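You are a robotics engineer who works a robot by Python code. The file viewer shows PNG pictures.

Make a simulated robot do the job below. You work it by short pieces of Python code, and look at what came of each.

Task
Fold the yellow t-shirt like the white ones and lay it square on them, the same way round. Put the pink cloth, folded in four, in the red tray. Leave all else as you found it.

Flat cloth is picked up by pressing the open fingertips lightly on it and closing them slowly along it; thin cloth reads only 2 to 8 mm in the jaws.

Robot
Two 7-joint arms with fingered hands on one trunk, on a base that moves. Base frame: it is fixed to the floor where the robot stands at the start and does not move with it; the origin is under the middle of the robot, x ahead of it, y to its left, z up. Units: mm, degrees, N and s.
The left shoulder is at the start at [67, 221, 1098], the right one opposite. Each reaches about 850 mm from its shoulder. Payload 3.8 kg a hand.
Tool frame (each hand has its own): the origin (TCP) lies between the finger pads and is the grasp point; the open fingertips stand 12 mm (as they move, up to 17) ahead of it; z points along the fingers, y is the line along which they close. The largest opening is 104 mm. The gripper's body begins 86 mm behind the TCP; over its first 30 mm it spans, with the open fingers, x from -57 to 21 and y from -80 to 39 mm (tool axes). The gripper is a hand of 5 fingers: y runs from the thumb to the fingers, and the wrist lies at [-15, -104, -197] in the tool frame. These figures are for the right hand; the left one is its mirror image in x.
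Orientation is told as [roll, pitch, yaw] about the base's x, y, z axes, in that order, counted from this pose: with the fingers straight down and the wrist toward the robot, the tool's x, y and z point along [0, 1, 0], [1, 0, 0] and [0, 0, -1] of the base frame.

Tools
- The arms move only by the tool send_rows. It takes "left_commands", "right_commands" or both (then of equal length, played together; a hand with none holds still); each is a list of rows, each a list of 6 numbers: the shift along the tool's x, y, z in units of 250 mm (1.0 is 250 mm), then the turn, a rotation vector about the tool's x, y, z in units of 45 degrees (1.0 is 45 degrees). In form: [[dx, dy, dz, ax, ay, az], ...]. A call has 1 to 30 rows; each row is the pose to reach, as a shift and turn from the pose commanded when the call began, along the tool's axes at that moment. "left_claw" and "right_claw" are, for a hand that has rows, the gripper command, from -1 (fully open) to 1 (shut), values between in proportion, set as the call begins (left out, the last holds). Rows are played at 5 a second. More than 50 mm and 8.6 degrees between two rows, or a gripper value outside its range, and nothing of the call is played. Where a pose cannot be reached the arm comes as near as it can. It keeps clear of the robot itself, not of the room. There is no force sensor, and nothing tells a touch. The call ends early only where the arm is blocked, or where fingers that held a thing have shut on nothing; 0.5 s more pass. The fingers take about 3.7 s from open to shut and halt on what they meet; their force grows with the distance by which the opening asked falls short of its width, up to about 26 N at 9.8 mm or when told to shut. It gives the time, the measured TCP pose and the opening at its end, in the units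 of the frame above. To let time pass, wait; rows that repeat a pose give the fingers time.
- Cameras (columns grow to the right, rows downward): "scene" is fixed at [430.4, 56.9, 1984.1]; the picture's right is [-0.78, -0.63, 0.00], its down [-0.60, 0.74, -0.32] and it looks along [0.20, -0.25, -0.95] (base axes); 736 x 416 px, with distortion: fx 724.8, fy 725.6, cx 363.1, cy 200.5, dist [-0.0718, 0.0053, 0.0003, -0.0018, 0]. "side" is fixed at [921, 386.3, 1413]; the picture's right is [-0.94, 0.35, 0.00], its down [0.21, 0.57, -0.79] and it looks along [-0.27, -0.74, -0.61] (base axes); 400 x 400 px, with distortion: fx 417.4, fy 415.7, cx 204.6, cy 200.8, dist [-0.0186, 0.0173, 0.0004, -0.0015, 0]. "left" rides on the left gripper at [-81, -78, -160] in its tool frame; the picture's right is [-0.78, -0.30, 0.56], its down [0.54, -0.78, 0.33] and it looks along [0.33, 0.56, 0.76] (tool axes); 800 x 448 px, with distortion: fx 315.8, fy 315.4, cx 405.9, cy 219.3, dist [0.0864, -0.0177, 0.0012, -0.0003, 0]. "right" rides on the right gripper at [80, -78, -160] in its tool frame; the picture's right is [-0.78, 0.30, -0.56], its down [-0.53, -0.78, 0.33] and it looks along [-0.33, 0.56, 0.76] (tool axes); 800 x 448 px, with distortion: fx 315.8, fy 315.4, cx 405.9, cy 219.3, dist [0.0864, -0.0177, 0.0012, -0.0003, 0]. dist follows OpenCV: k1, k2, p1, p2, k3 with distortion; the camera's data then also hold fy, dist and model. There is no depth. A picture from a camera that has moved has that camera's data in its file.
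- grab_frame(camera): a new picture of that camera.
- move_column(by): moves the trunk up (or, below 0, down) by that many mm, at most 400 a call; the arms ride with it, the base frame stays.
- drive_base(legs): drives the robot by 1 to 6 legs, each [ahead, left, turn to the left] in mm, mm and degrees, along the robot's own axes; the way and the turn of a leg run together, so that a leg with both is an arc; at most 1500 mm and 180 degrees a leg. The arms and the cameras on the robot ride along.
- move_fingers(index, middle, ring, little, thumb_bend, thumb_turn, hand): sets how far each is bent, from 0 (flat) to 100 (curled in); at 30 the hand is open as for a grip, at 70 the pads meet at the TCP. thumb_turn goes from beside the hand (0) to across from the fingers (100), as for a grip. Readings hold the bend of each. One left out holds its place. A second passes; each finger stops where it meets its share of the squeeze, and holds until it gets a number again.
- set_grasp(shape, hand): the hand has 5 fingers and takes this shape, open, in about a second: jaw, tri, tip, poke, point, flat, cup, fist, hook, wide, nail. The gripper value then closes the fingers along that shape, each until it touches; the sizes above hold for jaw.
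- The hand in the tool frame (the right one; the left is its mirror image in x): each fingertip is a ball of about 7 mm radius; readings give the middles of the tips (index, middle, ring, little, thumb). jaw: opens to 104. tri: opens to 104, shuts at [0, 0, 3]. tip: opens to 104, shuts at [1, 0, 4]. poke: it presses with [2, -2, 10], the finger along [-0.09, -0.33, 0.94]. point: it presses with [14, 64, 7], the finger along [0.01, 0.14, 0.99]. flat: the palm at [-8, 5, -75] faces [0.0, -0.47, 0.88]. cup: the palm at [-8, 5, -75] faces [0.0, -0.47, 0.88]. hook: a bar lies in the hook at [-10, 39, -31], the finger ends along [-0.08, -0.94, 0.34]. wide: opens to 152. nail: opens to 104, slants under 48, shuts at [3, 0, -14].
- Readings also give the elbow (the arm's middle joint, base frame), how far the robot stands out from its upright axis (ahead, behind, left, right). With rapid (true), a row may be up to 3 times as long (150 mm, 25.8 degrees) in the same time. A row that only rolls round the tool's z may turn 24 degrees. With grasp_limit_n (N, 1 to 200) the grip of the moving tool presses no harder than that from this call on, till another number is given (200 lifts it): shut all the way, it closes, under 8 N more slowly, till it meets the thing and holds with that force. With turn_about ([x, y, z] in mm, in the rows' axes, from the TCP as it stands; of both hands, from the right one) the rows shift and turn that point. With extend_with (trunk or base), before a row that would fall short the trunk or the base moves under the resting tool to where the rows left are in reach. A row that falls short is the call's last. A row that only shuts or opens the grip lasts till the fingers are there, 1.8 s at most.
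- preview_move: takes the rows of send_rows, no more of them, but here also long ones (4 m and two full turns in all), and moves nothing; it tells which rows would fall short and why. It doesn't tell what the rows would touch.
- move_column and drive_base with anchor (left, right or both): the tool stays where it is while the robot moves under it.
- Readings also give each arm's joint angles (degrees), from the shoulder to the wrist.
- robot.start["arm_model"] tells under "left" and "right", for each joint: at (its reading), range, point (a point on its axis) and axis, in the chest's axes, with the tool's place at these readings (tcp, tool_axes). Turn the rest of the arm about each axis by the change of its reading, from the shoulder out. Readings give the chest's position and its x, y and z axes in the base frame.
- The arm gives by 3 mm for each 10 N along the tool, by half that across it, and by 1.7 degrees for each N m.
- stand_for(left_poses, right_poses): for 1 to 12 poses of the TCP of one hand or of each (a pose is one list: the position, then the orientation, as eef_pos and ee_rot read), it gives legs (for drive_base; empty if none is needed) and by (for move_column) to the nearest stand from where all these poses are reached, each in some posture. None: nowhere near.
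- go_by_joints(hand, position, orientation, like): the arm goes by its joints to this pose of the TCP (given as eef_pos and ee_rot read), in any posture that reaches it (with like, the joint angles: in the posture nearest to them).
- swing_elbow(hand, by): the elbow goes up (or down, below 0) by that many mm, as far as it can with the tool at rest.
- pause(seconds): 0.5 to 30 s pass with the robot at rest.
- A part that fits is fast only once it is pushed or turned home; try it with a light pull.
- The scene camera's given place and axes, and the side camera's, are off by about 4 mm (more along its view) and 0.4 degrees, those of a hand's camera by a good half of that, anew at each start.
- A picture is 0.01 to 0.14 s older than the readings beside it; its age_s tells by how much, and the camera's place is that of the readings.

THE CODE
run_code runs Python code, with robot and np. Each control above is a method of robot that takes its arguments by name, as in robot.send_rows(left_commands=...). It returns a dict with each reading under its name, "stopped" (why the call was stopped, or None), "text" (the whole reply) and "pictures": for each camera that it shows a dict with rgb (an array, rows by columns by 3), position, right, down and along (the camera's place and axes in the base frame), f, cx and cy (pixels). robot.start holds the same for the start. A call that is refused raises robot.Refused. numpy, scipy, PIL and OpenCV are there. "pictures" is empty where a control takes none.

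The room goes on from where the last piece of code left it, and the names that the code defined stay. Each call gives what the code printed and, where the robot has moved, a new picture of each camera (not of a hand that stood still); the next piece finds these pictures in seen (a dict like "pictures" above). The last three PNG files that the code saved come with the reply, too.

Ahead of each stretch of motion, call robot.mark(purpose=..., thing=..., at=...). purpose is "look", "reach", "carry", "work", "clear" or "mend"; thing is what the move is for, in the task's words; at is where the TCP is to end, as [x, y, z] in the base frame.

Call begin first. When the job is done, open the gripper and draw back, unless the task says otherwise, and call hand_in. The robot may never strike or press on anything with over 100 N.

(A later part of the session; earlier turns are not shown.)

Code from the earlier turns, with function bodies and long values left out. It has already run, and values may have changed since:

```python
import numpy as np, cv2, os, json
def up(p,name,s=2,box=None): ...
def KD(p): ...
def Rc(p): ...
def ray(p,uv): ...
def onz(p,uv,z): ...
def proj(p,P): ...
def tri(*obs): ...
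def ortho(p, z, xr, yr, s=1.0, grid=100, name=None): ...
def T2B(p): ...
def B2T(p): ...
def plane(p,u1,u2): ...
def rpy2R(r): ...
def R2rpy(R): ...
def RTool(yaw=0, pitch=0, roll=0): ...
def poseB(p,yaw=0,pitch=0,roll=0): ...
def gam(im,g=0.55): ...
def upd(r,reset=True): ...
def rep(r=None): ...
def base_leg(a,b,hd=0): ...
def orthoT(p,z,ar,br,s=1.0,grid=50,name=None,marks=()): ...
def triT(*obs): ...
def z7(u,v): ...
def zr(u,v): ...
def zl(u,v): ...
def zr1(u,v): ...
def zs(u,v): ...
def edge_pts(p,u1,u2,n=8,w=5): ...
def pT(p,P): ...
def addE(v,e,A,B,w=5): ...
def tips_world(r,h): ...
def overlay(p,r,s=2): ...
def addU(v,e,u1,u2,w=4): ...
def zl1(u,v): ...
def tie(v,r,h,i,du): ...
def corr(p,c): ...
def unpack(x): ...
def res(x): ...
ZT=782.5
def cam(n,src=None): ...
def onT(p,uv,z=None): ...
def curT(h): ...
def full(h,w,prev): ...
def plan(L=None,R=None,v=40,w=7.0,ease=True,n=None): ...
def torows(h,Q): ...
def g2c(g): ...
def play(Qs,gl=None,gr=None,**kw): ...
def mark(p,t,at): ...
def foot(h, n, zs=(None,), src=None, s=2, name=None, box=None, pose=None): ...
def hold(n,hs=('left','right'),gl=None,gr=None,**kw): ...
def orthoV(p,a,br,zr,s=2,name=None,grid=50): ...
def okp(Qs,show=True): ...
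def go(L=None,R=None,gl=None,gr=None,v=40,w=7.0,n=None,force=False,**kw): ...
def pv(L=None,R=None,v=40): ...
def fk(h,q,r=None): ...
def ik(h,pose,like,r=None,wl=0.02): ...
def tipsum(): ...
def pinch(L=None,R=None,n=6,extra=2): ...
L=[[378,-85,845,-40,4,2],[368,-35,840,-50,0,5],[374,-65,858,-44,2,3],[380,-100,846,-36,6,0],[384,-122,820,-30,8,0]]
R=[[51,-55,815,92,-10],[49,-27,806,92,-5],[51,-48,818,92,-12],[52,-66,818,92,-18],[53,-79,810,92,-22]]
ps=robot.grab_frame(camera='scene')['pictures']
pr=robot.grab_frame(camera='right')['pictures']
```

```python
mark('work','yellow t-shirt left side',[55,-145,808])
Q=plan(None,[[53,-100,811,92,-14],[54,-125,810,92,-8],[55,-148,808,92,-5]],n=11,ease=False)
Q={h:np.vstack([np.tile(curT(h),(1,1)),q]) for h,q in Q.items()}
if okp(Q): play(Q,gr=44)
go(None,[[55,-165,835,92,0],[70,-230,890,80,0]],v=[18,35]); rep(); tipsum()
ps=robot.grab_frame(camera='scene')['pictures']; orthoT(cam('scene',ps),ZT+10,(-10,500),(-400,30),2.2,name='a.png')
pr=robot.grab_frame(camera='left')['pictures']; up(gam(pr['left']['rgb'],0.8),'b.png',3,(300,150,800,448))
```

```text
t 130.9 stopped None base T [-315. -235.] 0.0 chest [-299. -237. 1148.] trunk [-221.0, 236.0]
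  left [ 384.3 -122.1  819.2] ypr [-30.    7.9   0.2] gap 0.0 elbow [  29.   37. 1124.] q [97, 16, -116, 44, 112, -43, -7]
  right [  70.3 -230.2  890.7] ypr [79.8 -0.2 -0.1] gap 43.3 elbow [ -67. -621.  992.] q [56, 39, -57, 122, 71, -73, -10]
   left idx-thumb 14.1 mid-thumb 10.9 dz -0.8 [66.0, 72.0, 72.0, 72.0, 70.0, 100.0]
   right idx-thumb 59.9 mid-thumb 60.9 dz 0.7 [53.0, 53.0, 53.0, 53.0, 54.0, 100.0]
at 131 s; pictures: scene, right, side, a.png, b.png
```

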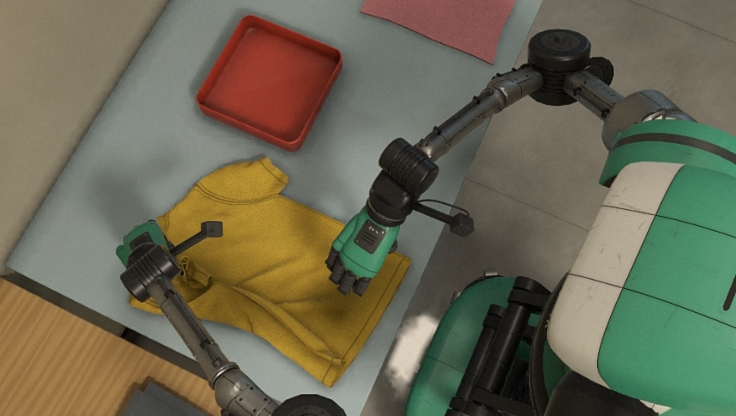

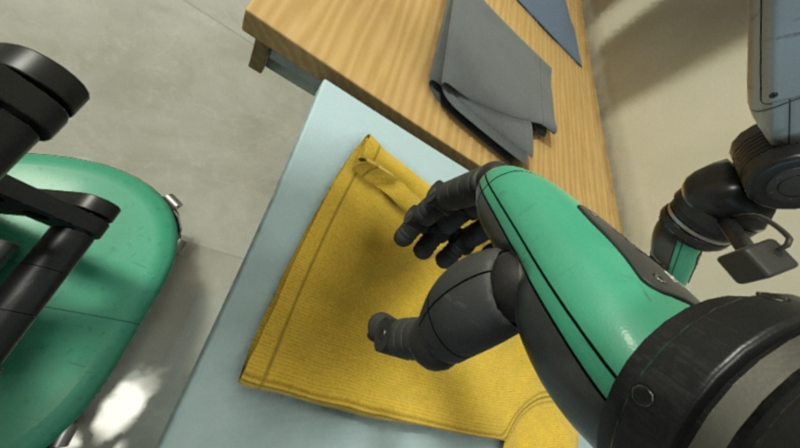

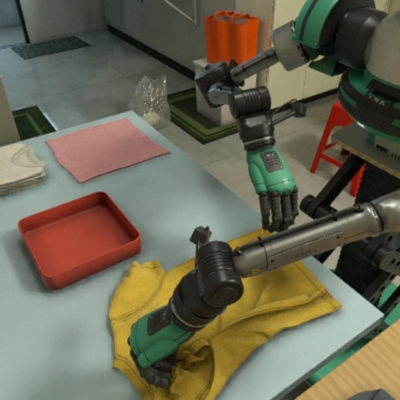

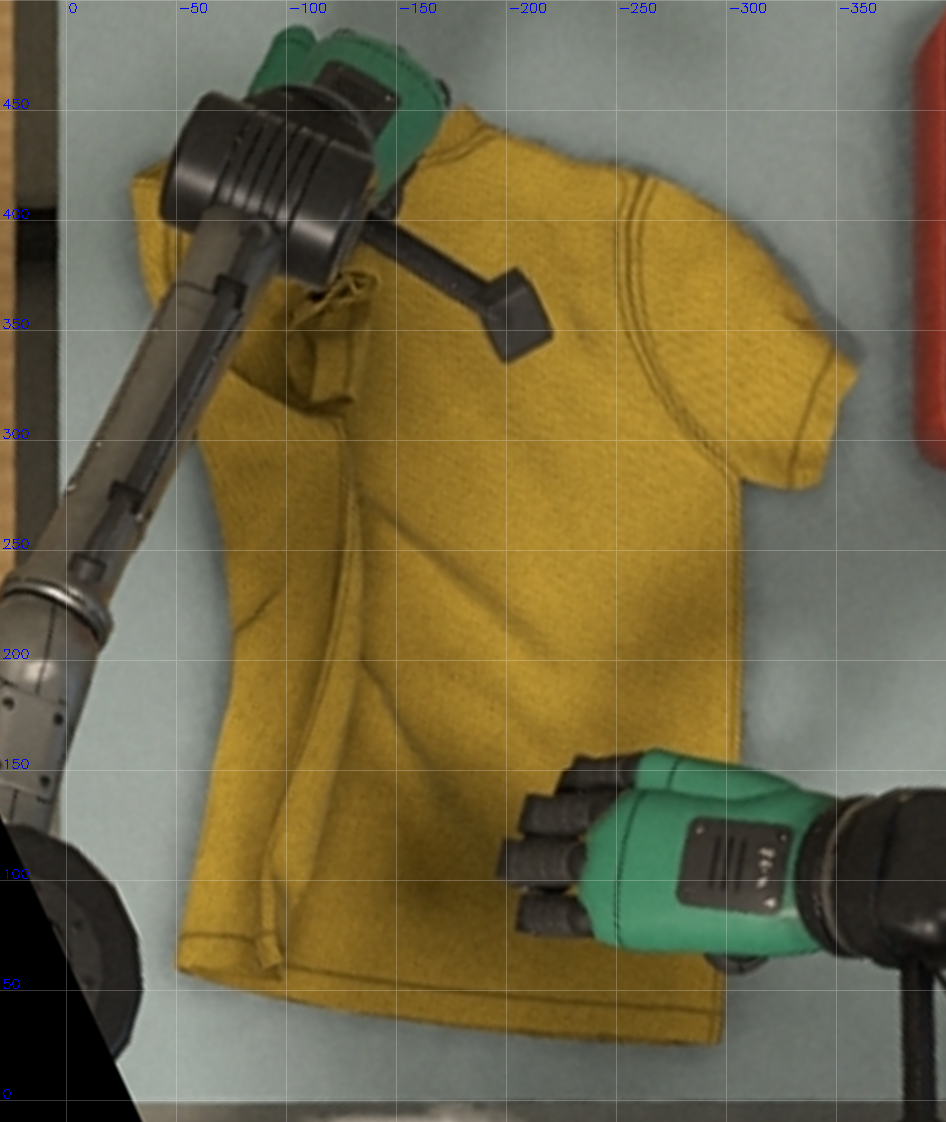

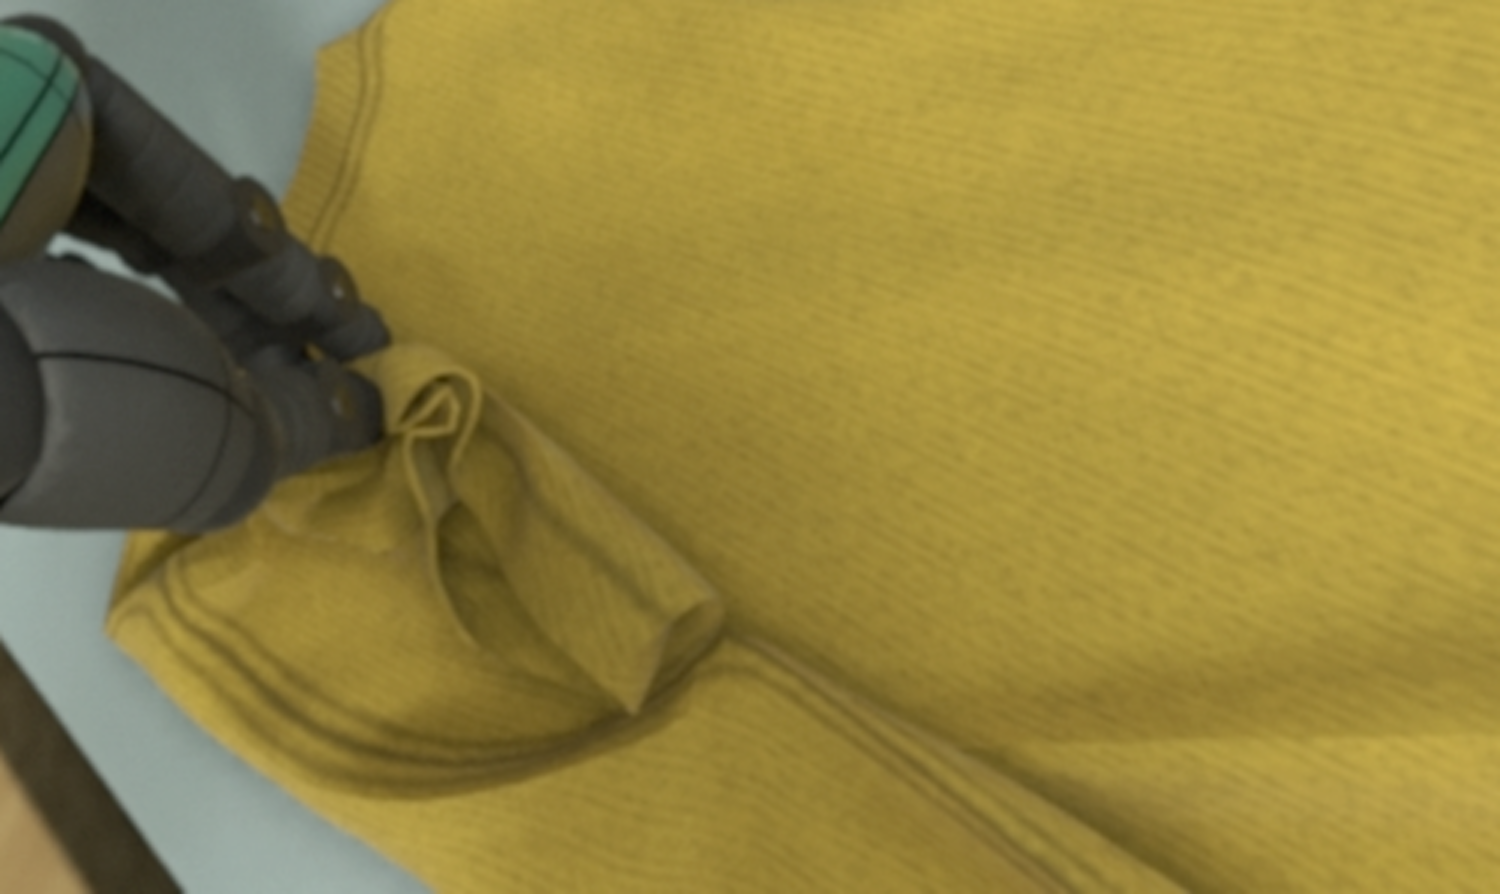

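```python
go([[362,-134,820,-38,8,0],[350,-145,808,-42,8,0]],None,v=10)
pr=robot.grab_frame(camera='left')['pictures']; up(gam(pr['left']['rgb'],0.8),'b.png',3,(300,150,800,448))
Q=plan([[355,-152,808,-42,6,0]],None,n=6,ease=False); play(Q,gl=34)
mark('clear','yellow t-shirt',[250,20,950])
go([[355,-152,845],[250,20,950,-45,0,0]],None,v=[15,42]); rep()
ps=robot.grab_frame(camera='scene')['pictures']; orthoT(cam('scene',ps),ZT+10,(-10,500),(-400,30),2.2,name='a.png')
```

```text
t 136.7 stopped None base T [-315. -235.] 0.0 chest [-299. -237. 1149.] trunk [-221.0, 236.0]
  left [249.9  19.3 949.9] ypr [-44.9  -0.1   0.2] gap 35.0 elbow [-114.  236. 1182.] q [118, 64, -114, 96, 110, -48, -21]
  right [  69.9 -230.8  890.1] ypr [79.8 -0.1 -0.1] gap 43.3 elbow [ -68. -622.  992.] q [56, 39, -57, 122, 70, -72, -10]
at 137 s; pictures: scene, left, side, b.png, a.png
```

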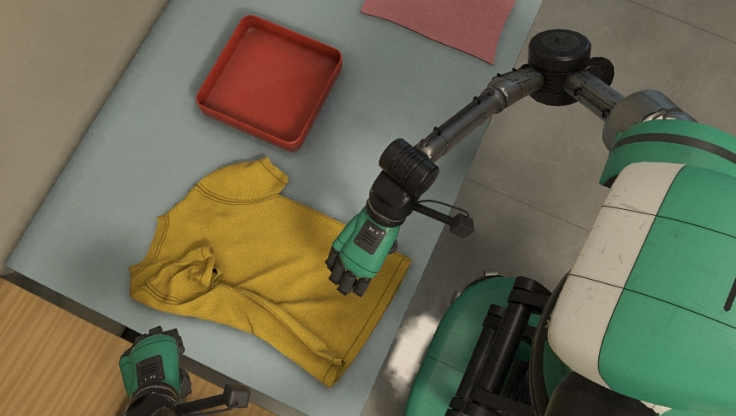

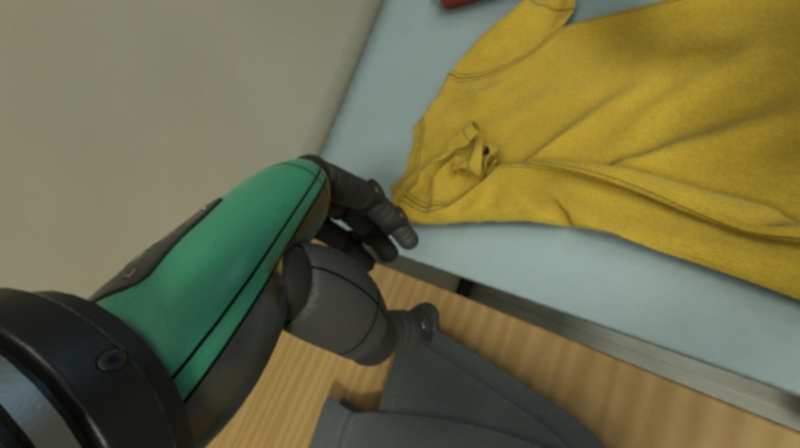

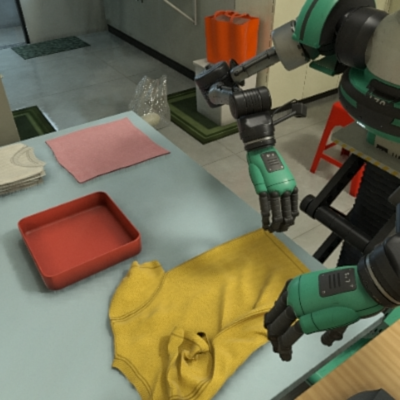

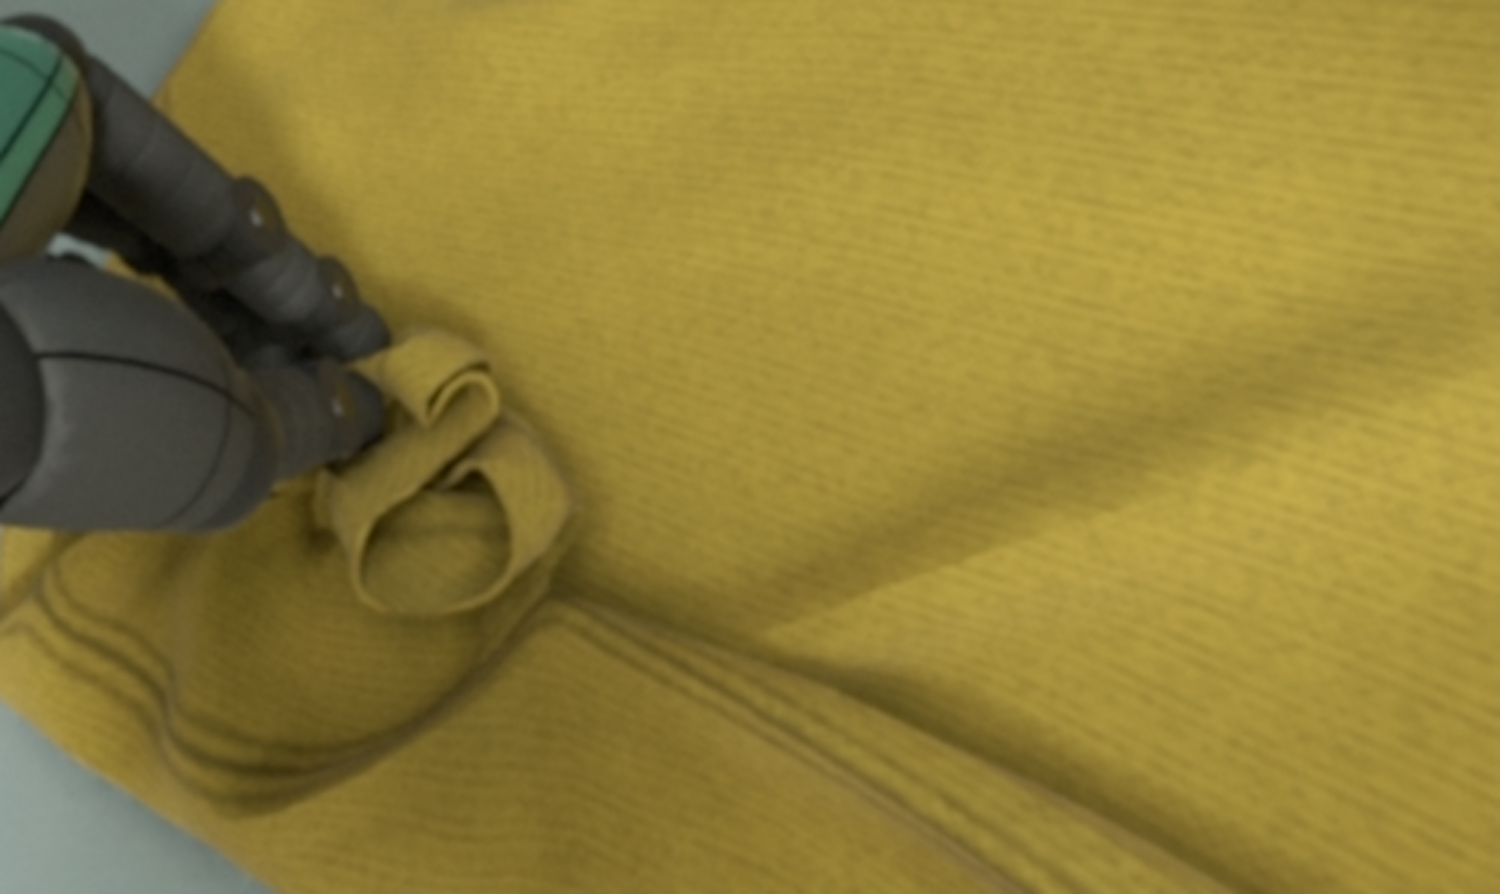

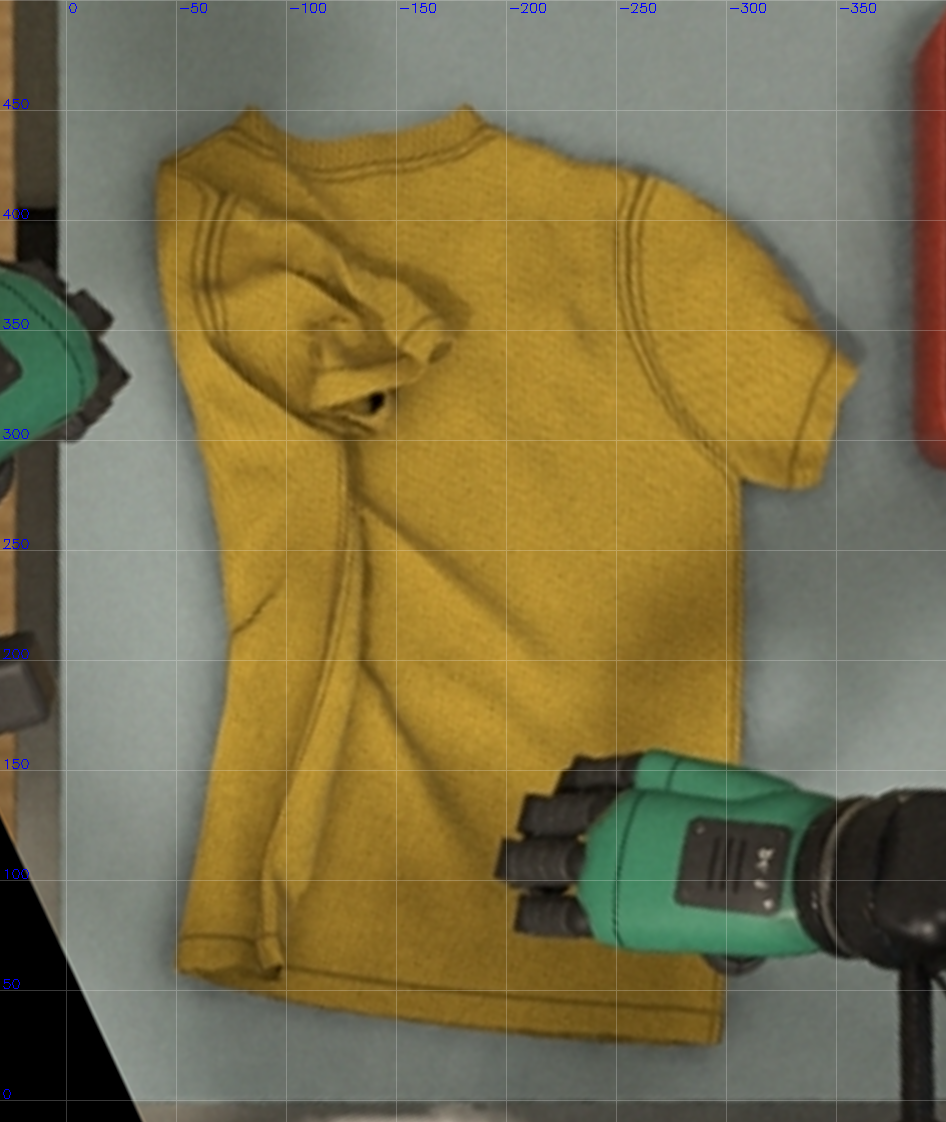

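```python
P12=dict(seen)
up(gam(seen['left']['rgb'],0.8),'a.png',4,(380,80,800,320))
up(gam(seen['side']['rgb'],0.8),'b.png',6,(130,280,330,400))
pr=robot.grab_frame(camera='right')['pictures']; up(gam(pr['right']['rgb'],0.8),'c.png',8,(320,110,460,250))
```

```text
at 137 s; pictures: a.png, b.png, c.png
```

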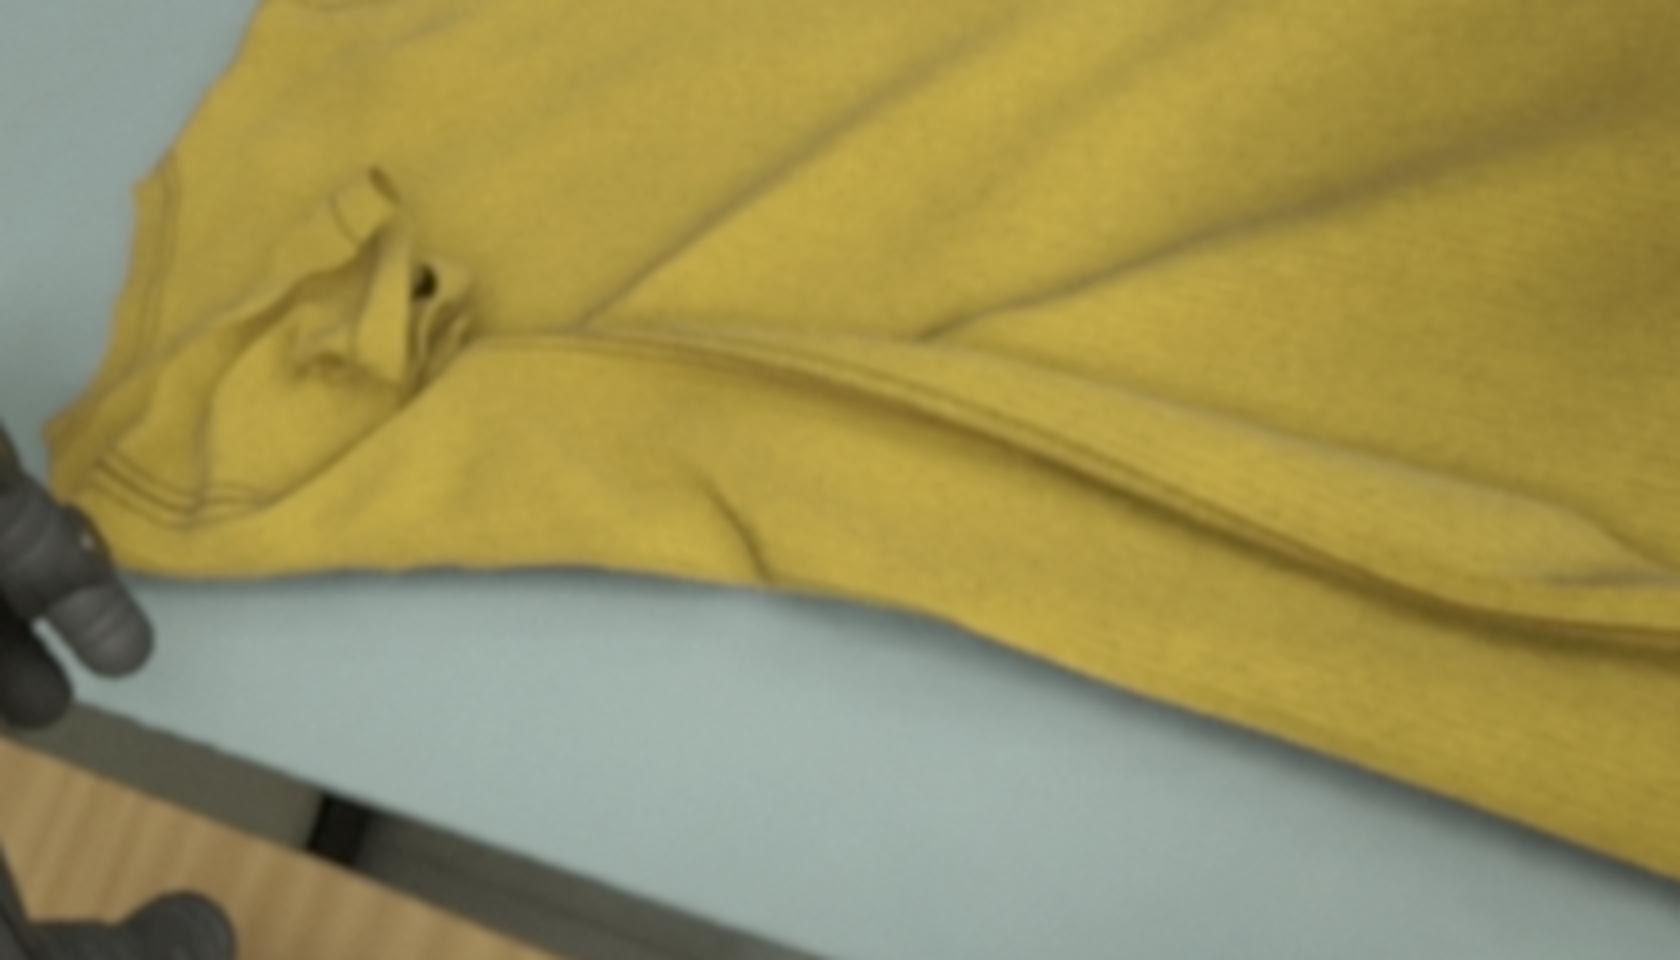

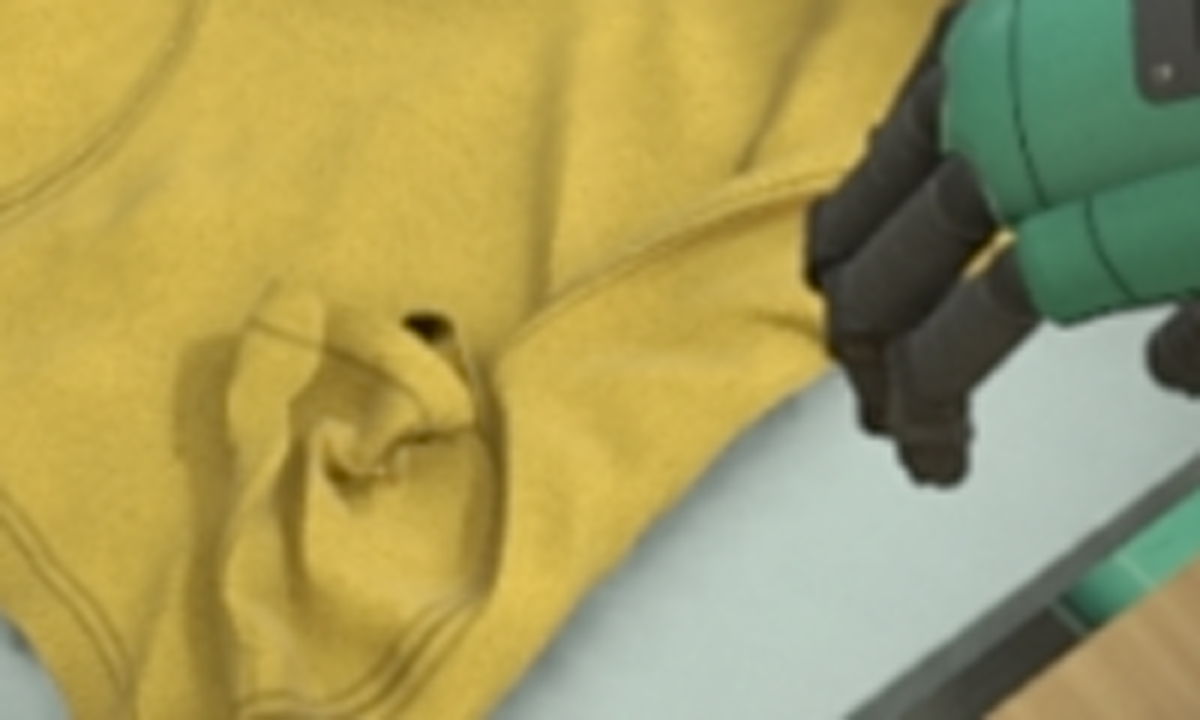

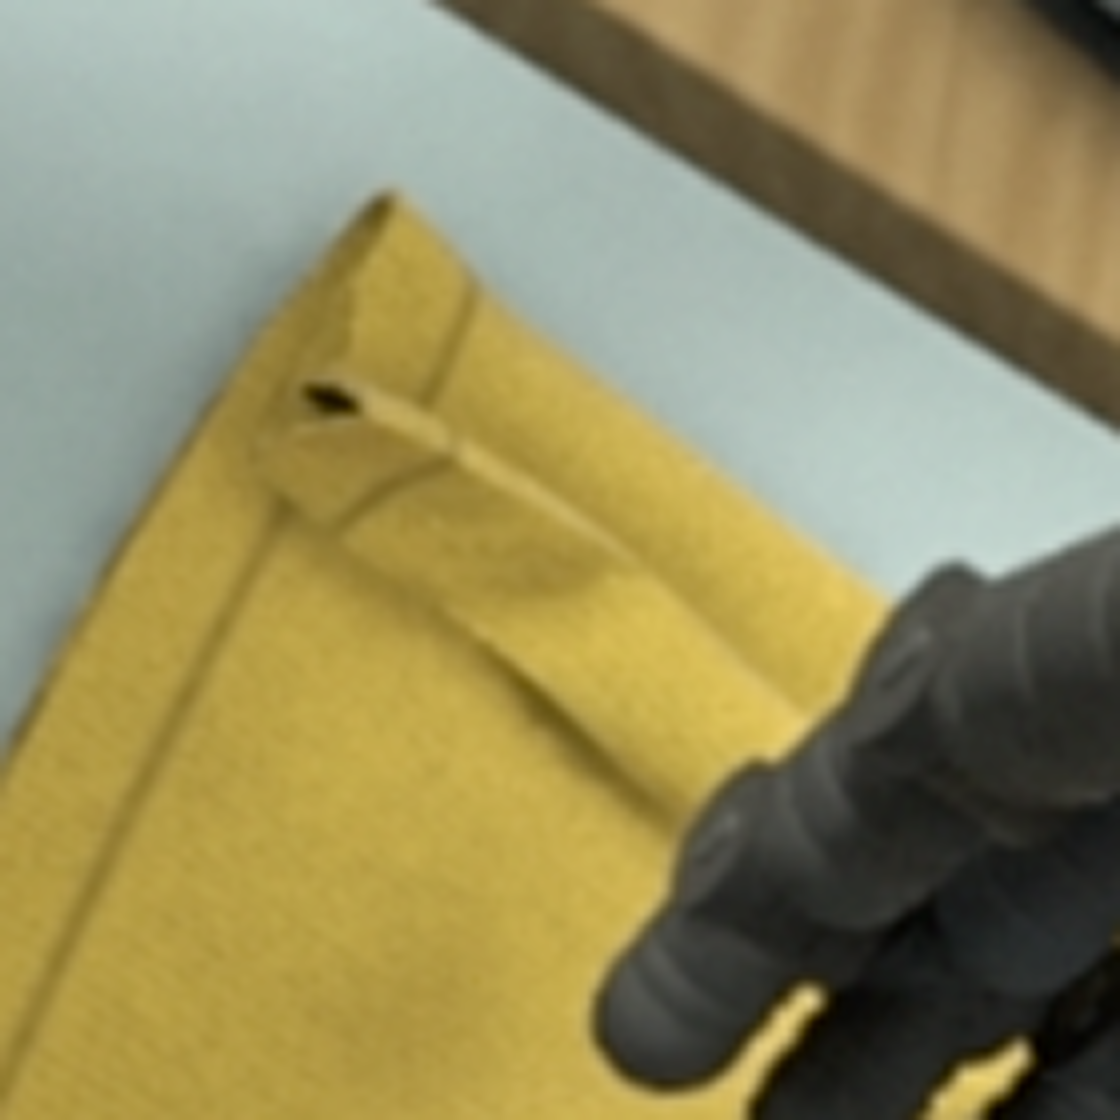

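```python
cs=cam('scene',P12); cr=cam('right',pr); cl=cam('left',P12); cd=cam('side',P12)
up(P12['scene'],'a.png',10,(270,320,370,400))
for z in (795,805,815): print(z,onT(cr,(358.7,158.7),z),onT(cr,(377,166),z),onT(cr,(397.5,180),z),onT(cr,(420,200),z),'| left cam edge',onT(cl,(380+1660/4,80+632/4),z),onT(cl,(380+1400/4,80+590/4),z))
```

```text
795 [ 55. -82. 795.] [ 76. -79. 795.] [104. -83. 795.] [137. -93. 795.] | left cam edge [ 87. -93. 795.] [116. -94. 795.]
805 [ 51. -91. 805.] [ 72. -88. 805.] [ 99. -91. 805.] [ 130. -101.  805.] | left cam edge [ 89. -90. 805.] [117. -91. 805.]
815 [ 48. -99. 815.] [ 68. -96. 815.] [ 94. -99. 815.] [ 124. -109.  815.] | left cam edge [ 91. -86. 815.] [117. -87. 815.]
at 137 s; pictures: a.png
```

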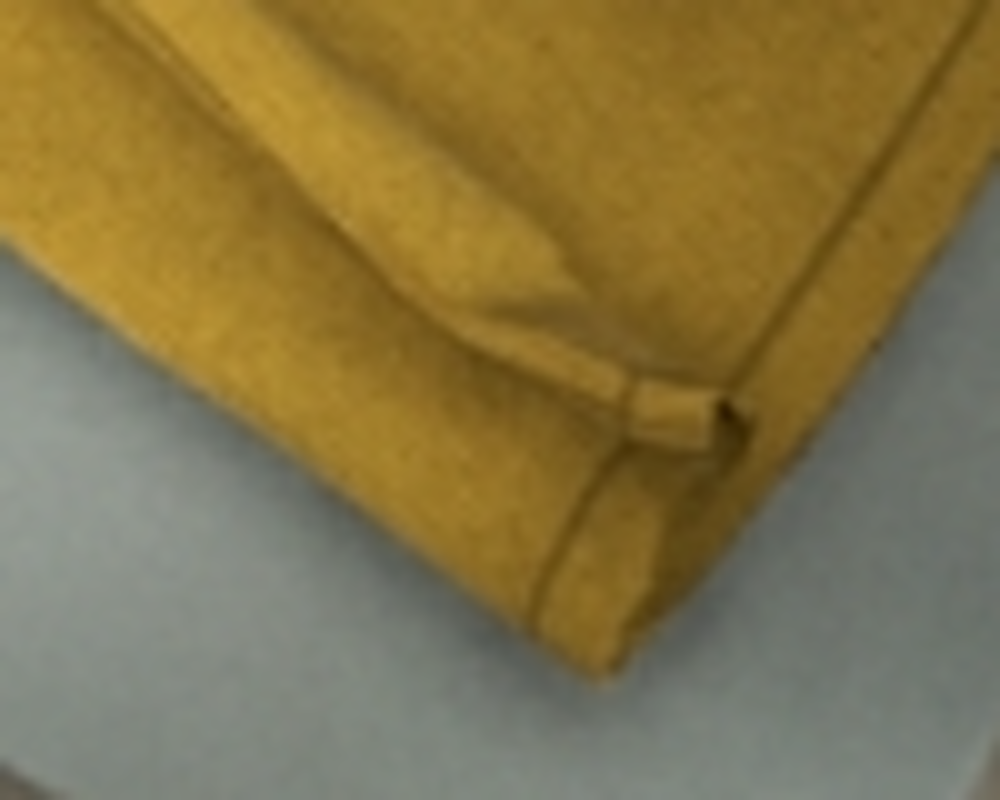

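```python
mark('mend','yellow t-shirt left side',[72,-92,803])
if go(None,[[72,-110,850,90,0,0],[72,-92,822,92,0,0],[72,-92,803]],gr=20,v=[40,25,12]):
    pinch(None,[[72,-92,803]],n=3,extra=2); tipsum()
    go(None,[[55,-100,808,92,-12],[36,-114,807,92,-28]],v=9); rep(); tipsum()
    ps=robot.grab_frame(camera='scene')['pictures']; orthoT(cam('scene',ps),ZT+10,(-10,500),(-400,30),2.2,name='a.png')
    pr=robot.grab_frame(camera='right')['pictures']; up(gam(pr['right']['rgb'],0.75),'b.png',4,(260,190,600,448))
```

```text
left idx-thumb 49.6 mid-thumb 49.4 dz -0.4 [57.0, 57.0, 57.0, 57.0, 57.0, 100.0]
   right idx-thumb 11.4 mid-thumb 12.8 dz 0.5 [68.0, 72.0, 72.0, 72.0, 70.0, 100.0]
t 142.9 stopped None base T [-315. -235.] 0.0 chest [-299. -237. 1148.] trunk [-221.0, 236.0]
  left [250.1  20.1 949. ] ypr [-44.9   0.1   0.1] gap 35.0 elbow [-113.  236. 1181.] q [118, 64, -114, 96, 110, -48, -21]
  right [  36.7 -114.3  807.6] ypr [ 91.9 -28.   -0.3] gap 0.0 elbow [-112. -581.  920.] q [39, 30, -62, 109, 82, -42, -46]
   left idx-thumb 49.6 mid-thumb 49.4 dz -1.0 [57.0, 57.0, 57.0, 57.0, 57.0, 100.0]
   right idx-thumb 11.0 mid-thumb 13.5 dz 0.6 [68.0, 72.0, 72.0, 72.0, 70.0, 100.0]
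at 143 s; pictures: scene, right, side, a.png, b.png
```

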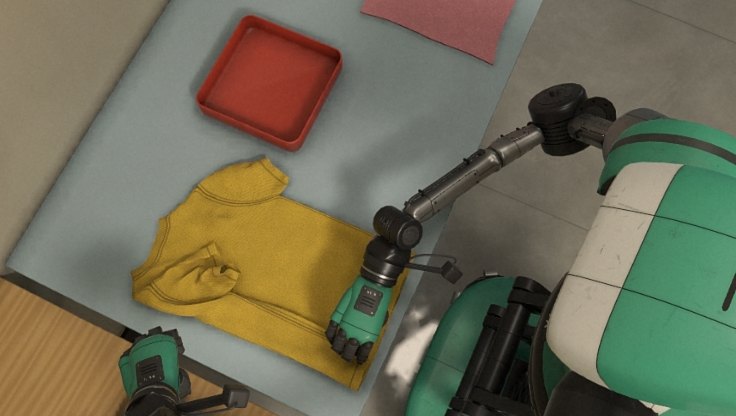

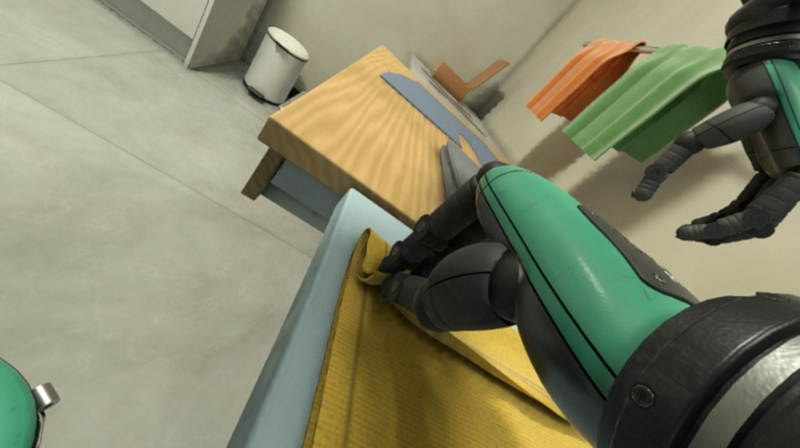

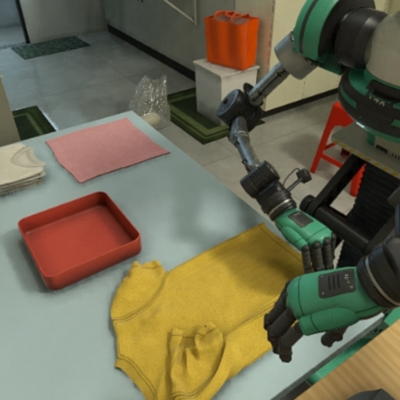

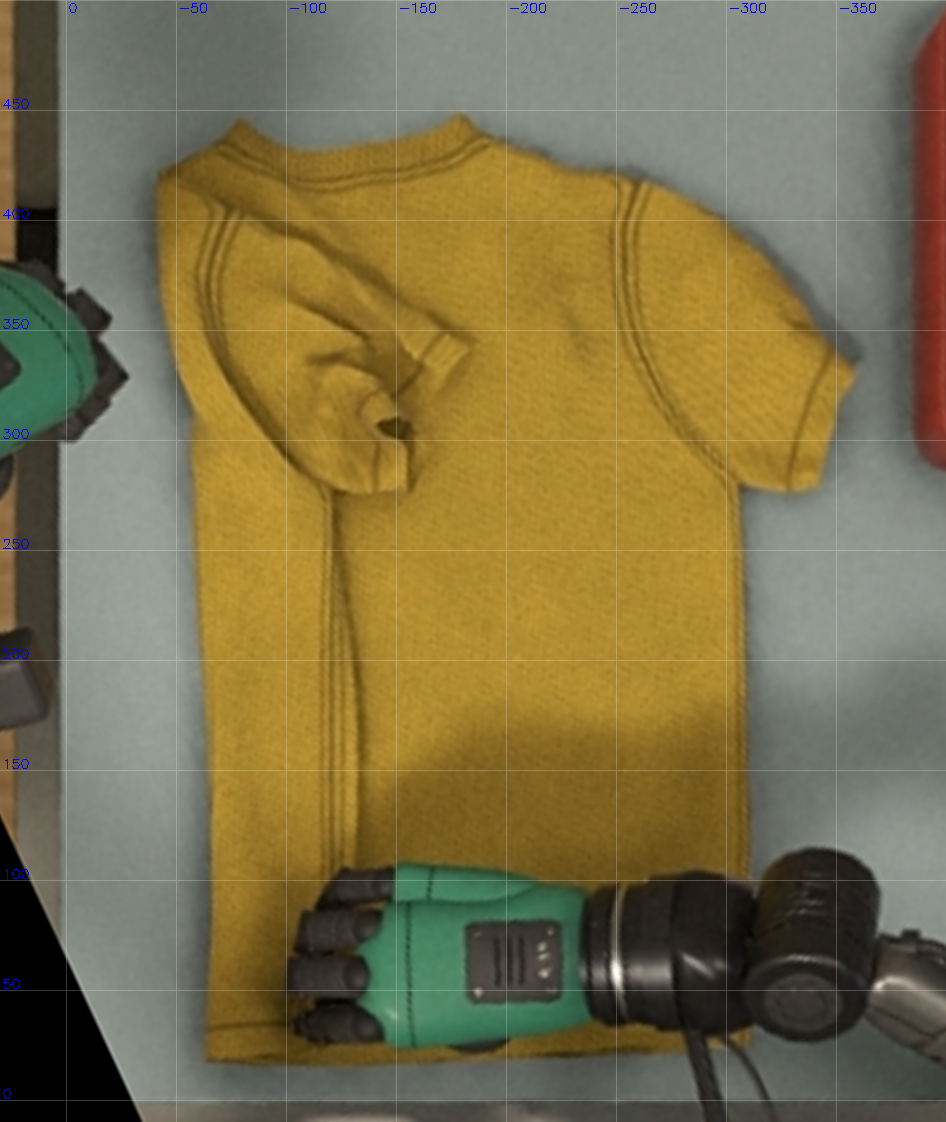

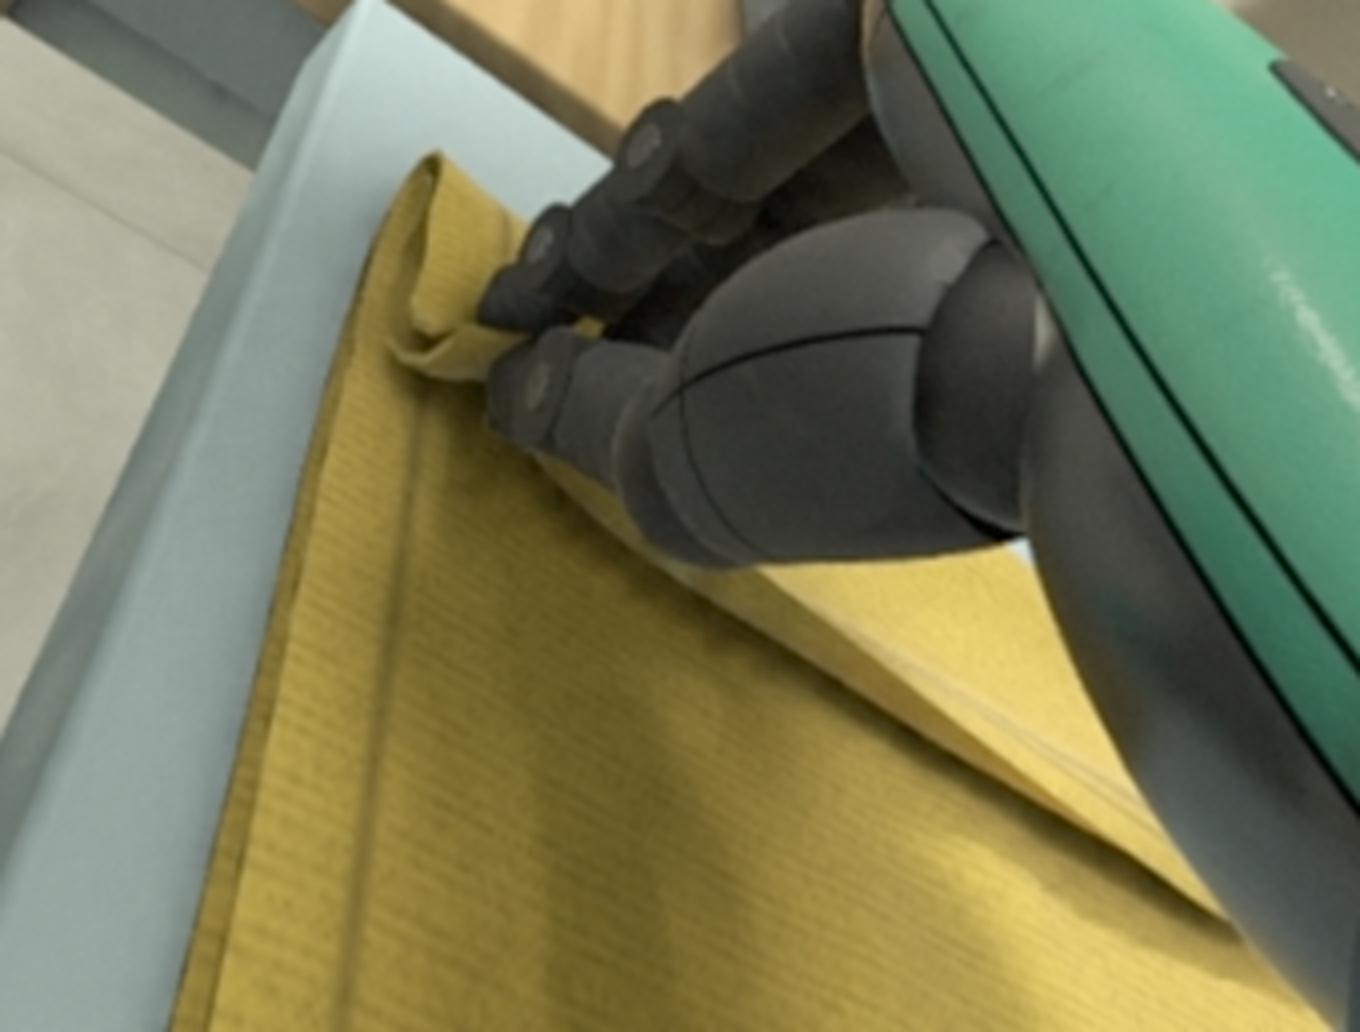

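```python
Q=plan(None,[[38,-128,804,92,-16],[39,-158,801,92,-5]],n=9,ease=False); Q={h:np.vstack([np.tile(curT(h),(1,1)),q]) for h,q in Q.items()}
play(Q,gr=34)
mark('clear','yellow t-shirt',[200,-380,930])
go(None,[[42,-168,830,90,0],[200,-380,930,50,0]],v=[15,45]); rep()
ps=robot.grab_frame(camera='scene')['pictures']; orthoT(cam('scene',ps),ZT+10,(-10,500),(-400,30),2.2,name='a.png')
```

```text
t 150.1 stopped None base T [-315. -235.] 0.0 chest [-299. -237. 1148.] trunk [-221.0, 236.0]
  left [250.1  20.  949.1] ypr [-44.9   0.1   0.1] gap 35.0 elbow [-113.  235. 1181.] q [118, 64, -114, 96, 110, -48, -21]
  right [ 200.3 -380.   929.9] ypr [49.9  0.  -0.2] gap 35.0 elbow [ -95. -676. 1035.] q [59, 52, -46, 110, 74, -71, -4]
at 150 s; pictures: scene, right, side, a.png
```

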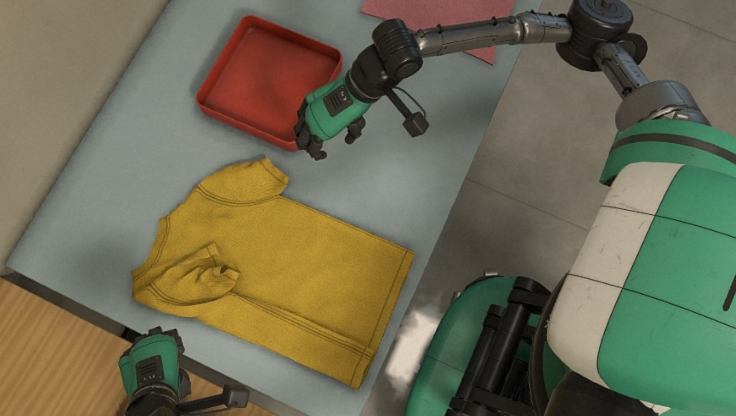

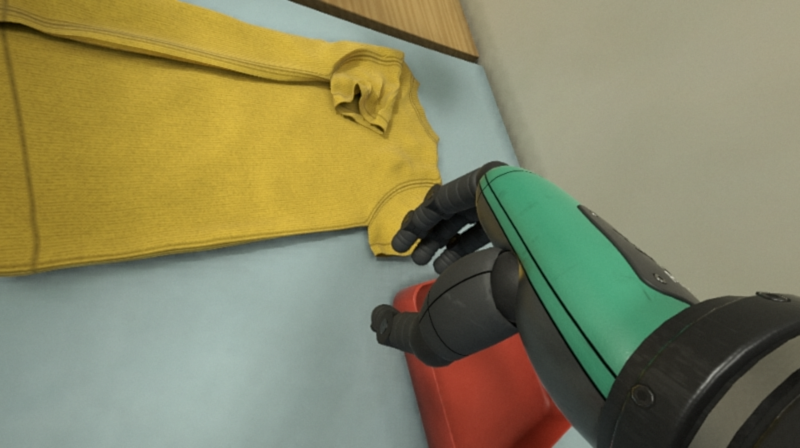

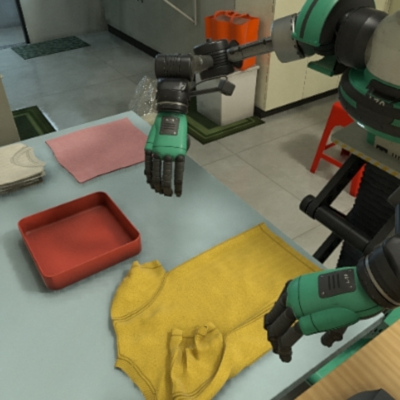

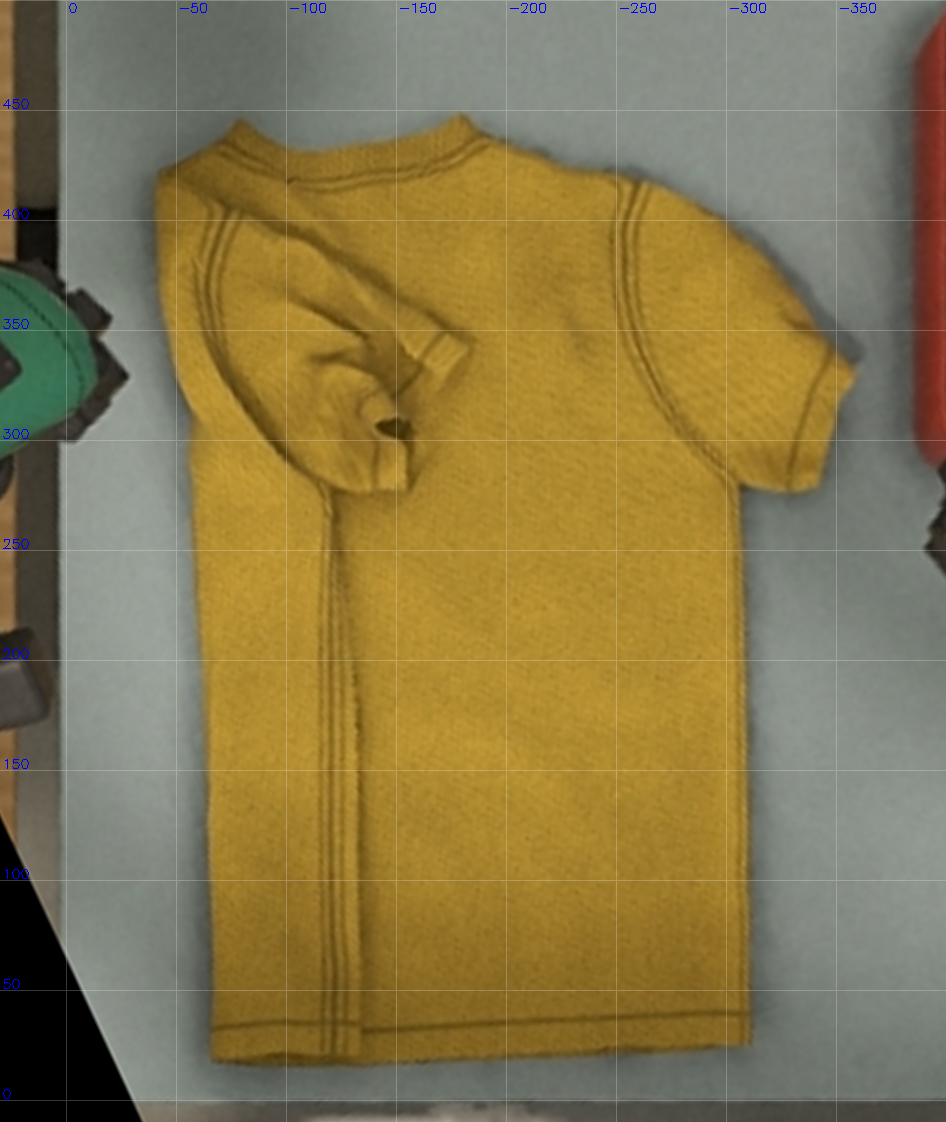

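```python
P13=dict(seen)
up(gam(seen['right']['rgb'],0.8),'a.png',8,(300,30,450,160))
up(gam(seen['side']['rgb'],0.8),'b.png',8,(100,250,240,400))
pl=robot.grab_frame(camera='left')['pictures']; up(gam(pl['left']['rgb'],0.8),'c.png',7,(385,90,545,240))
```

```text
at 150 s; pictures: a.png, b.png, c.png
```

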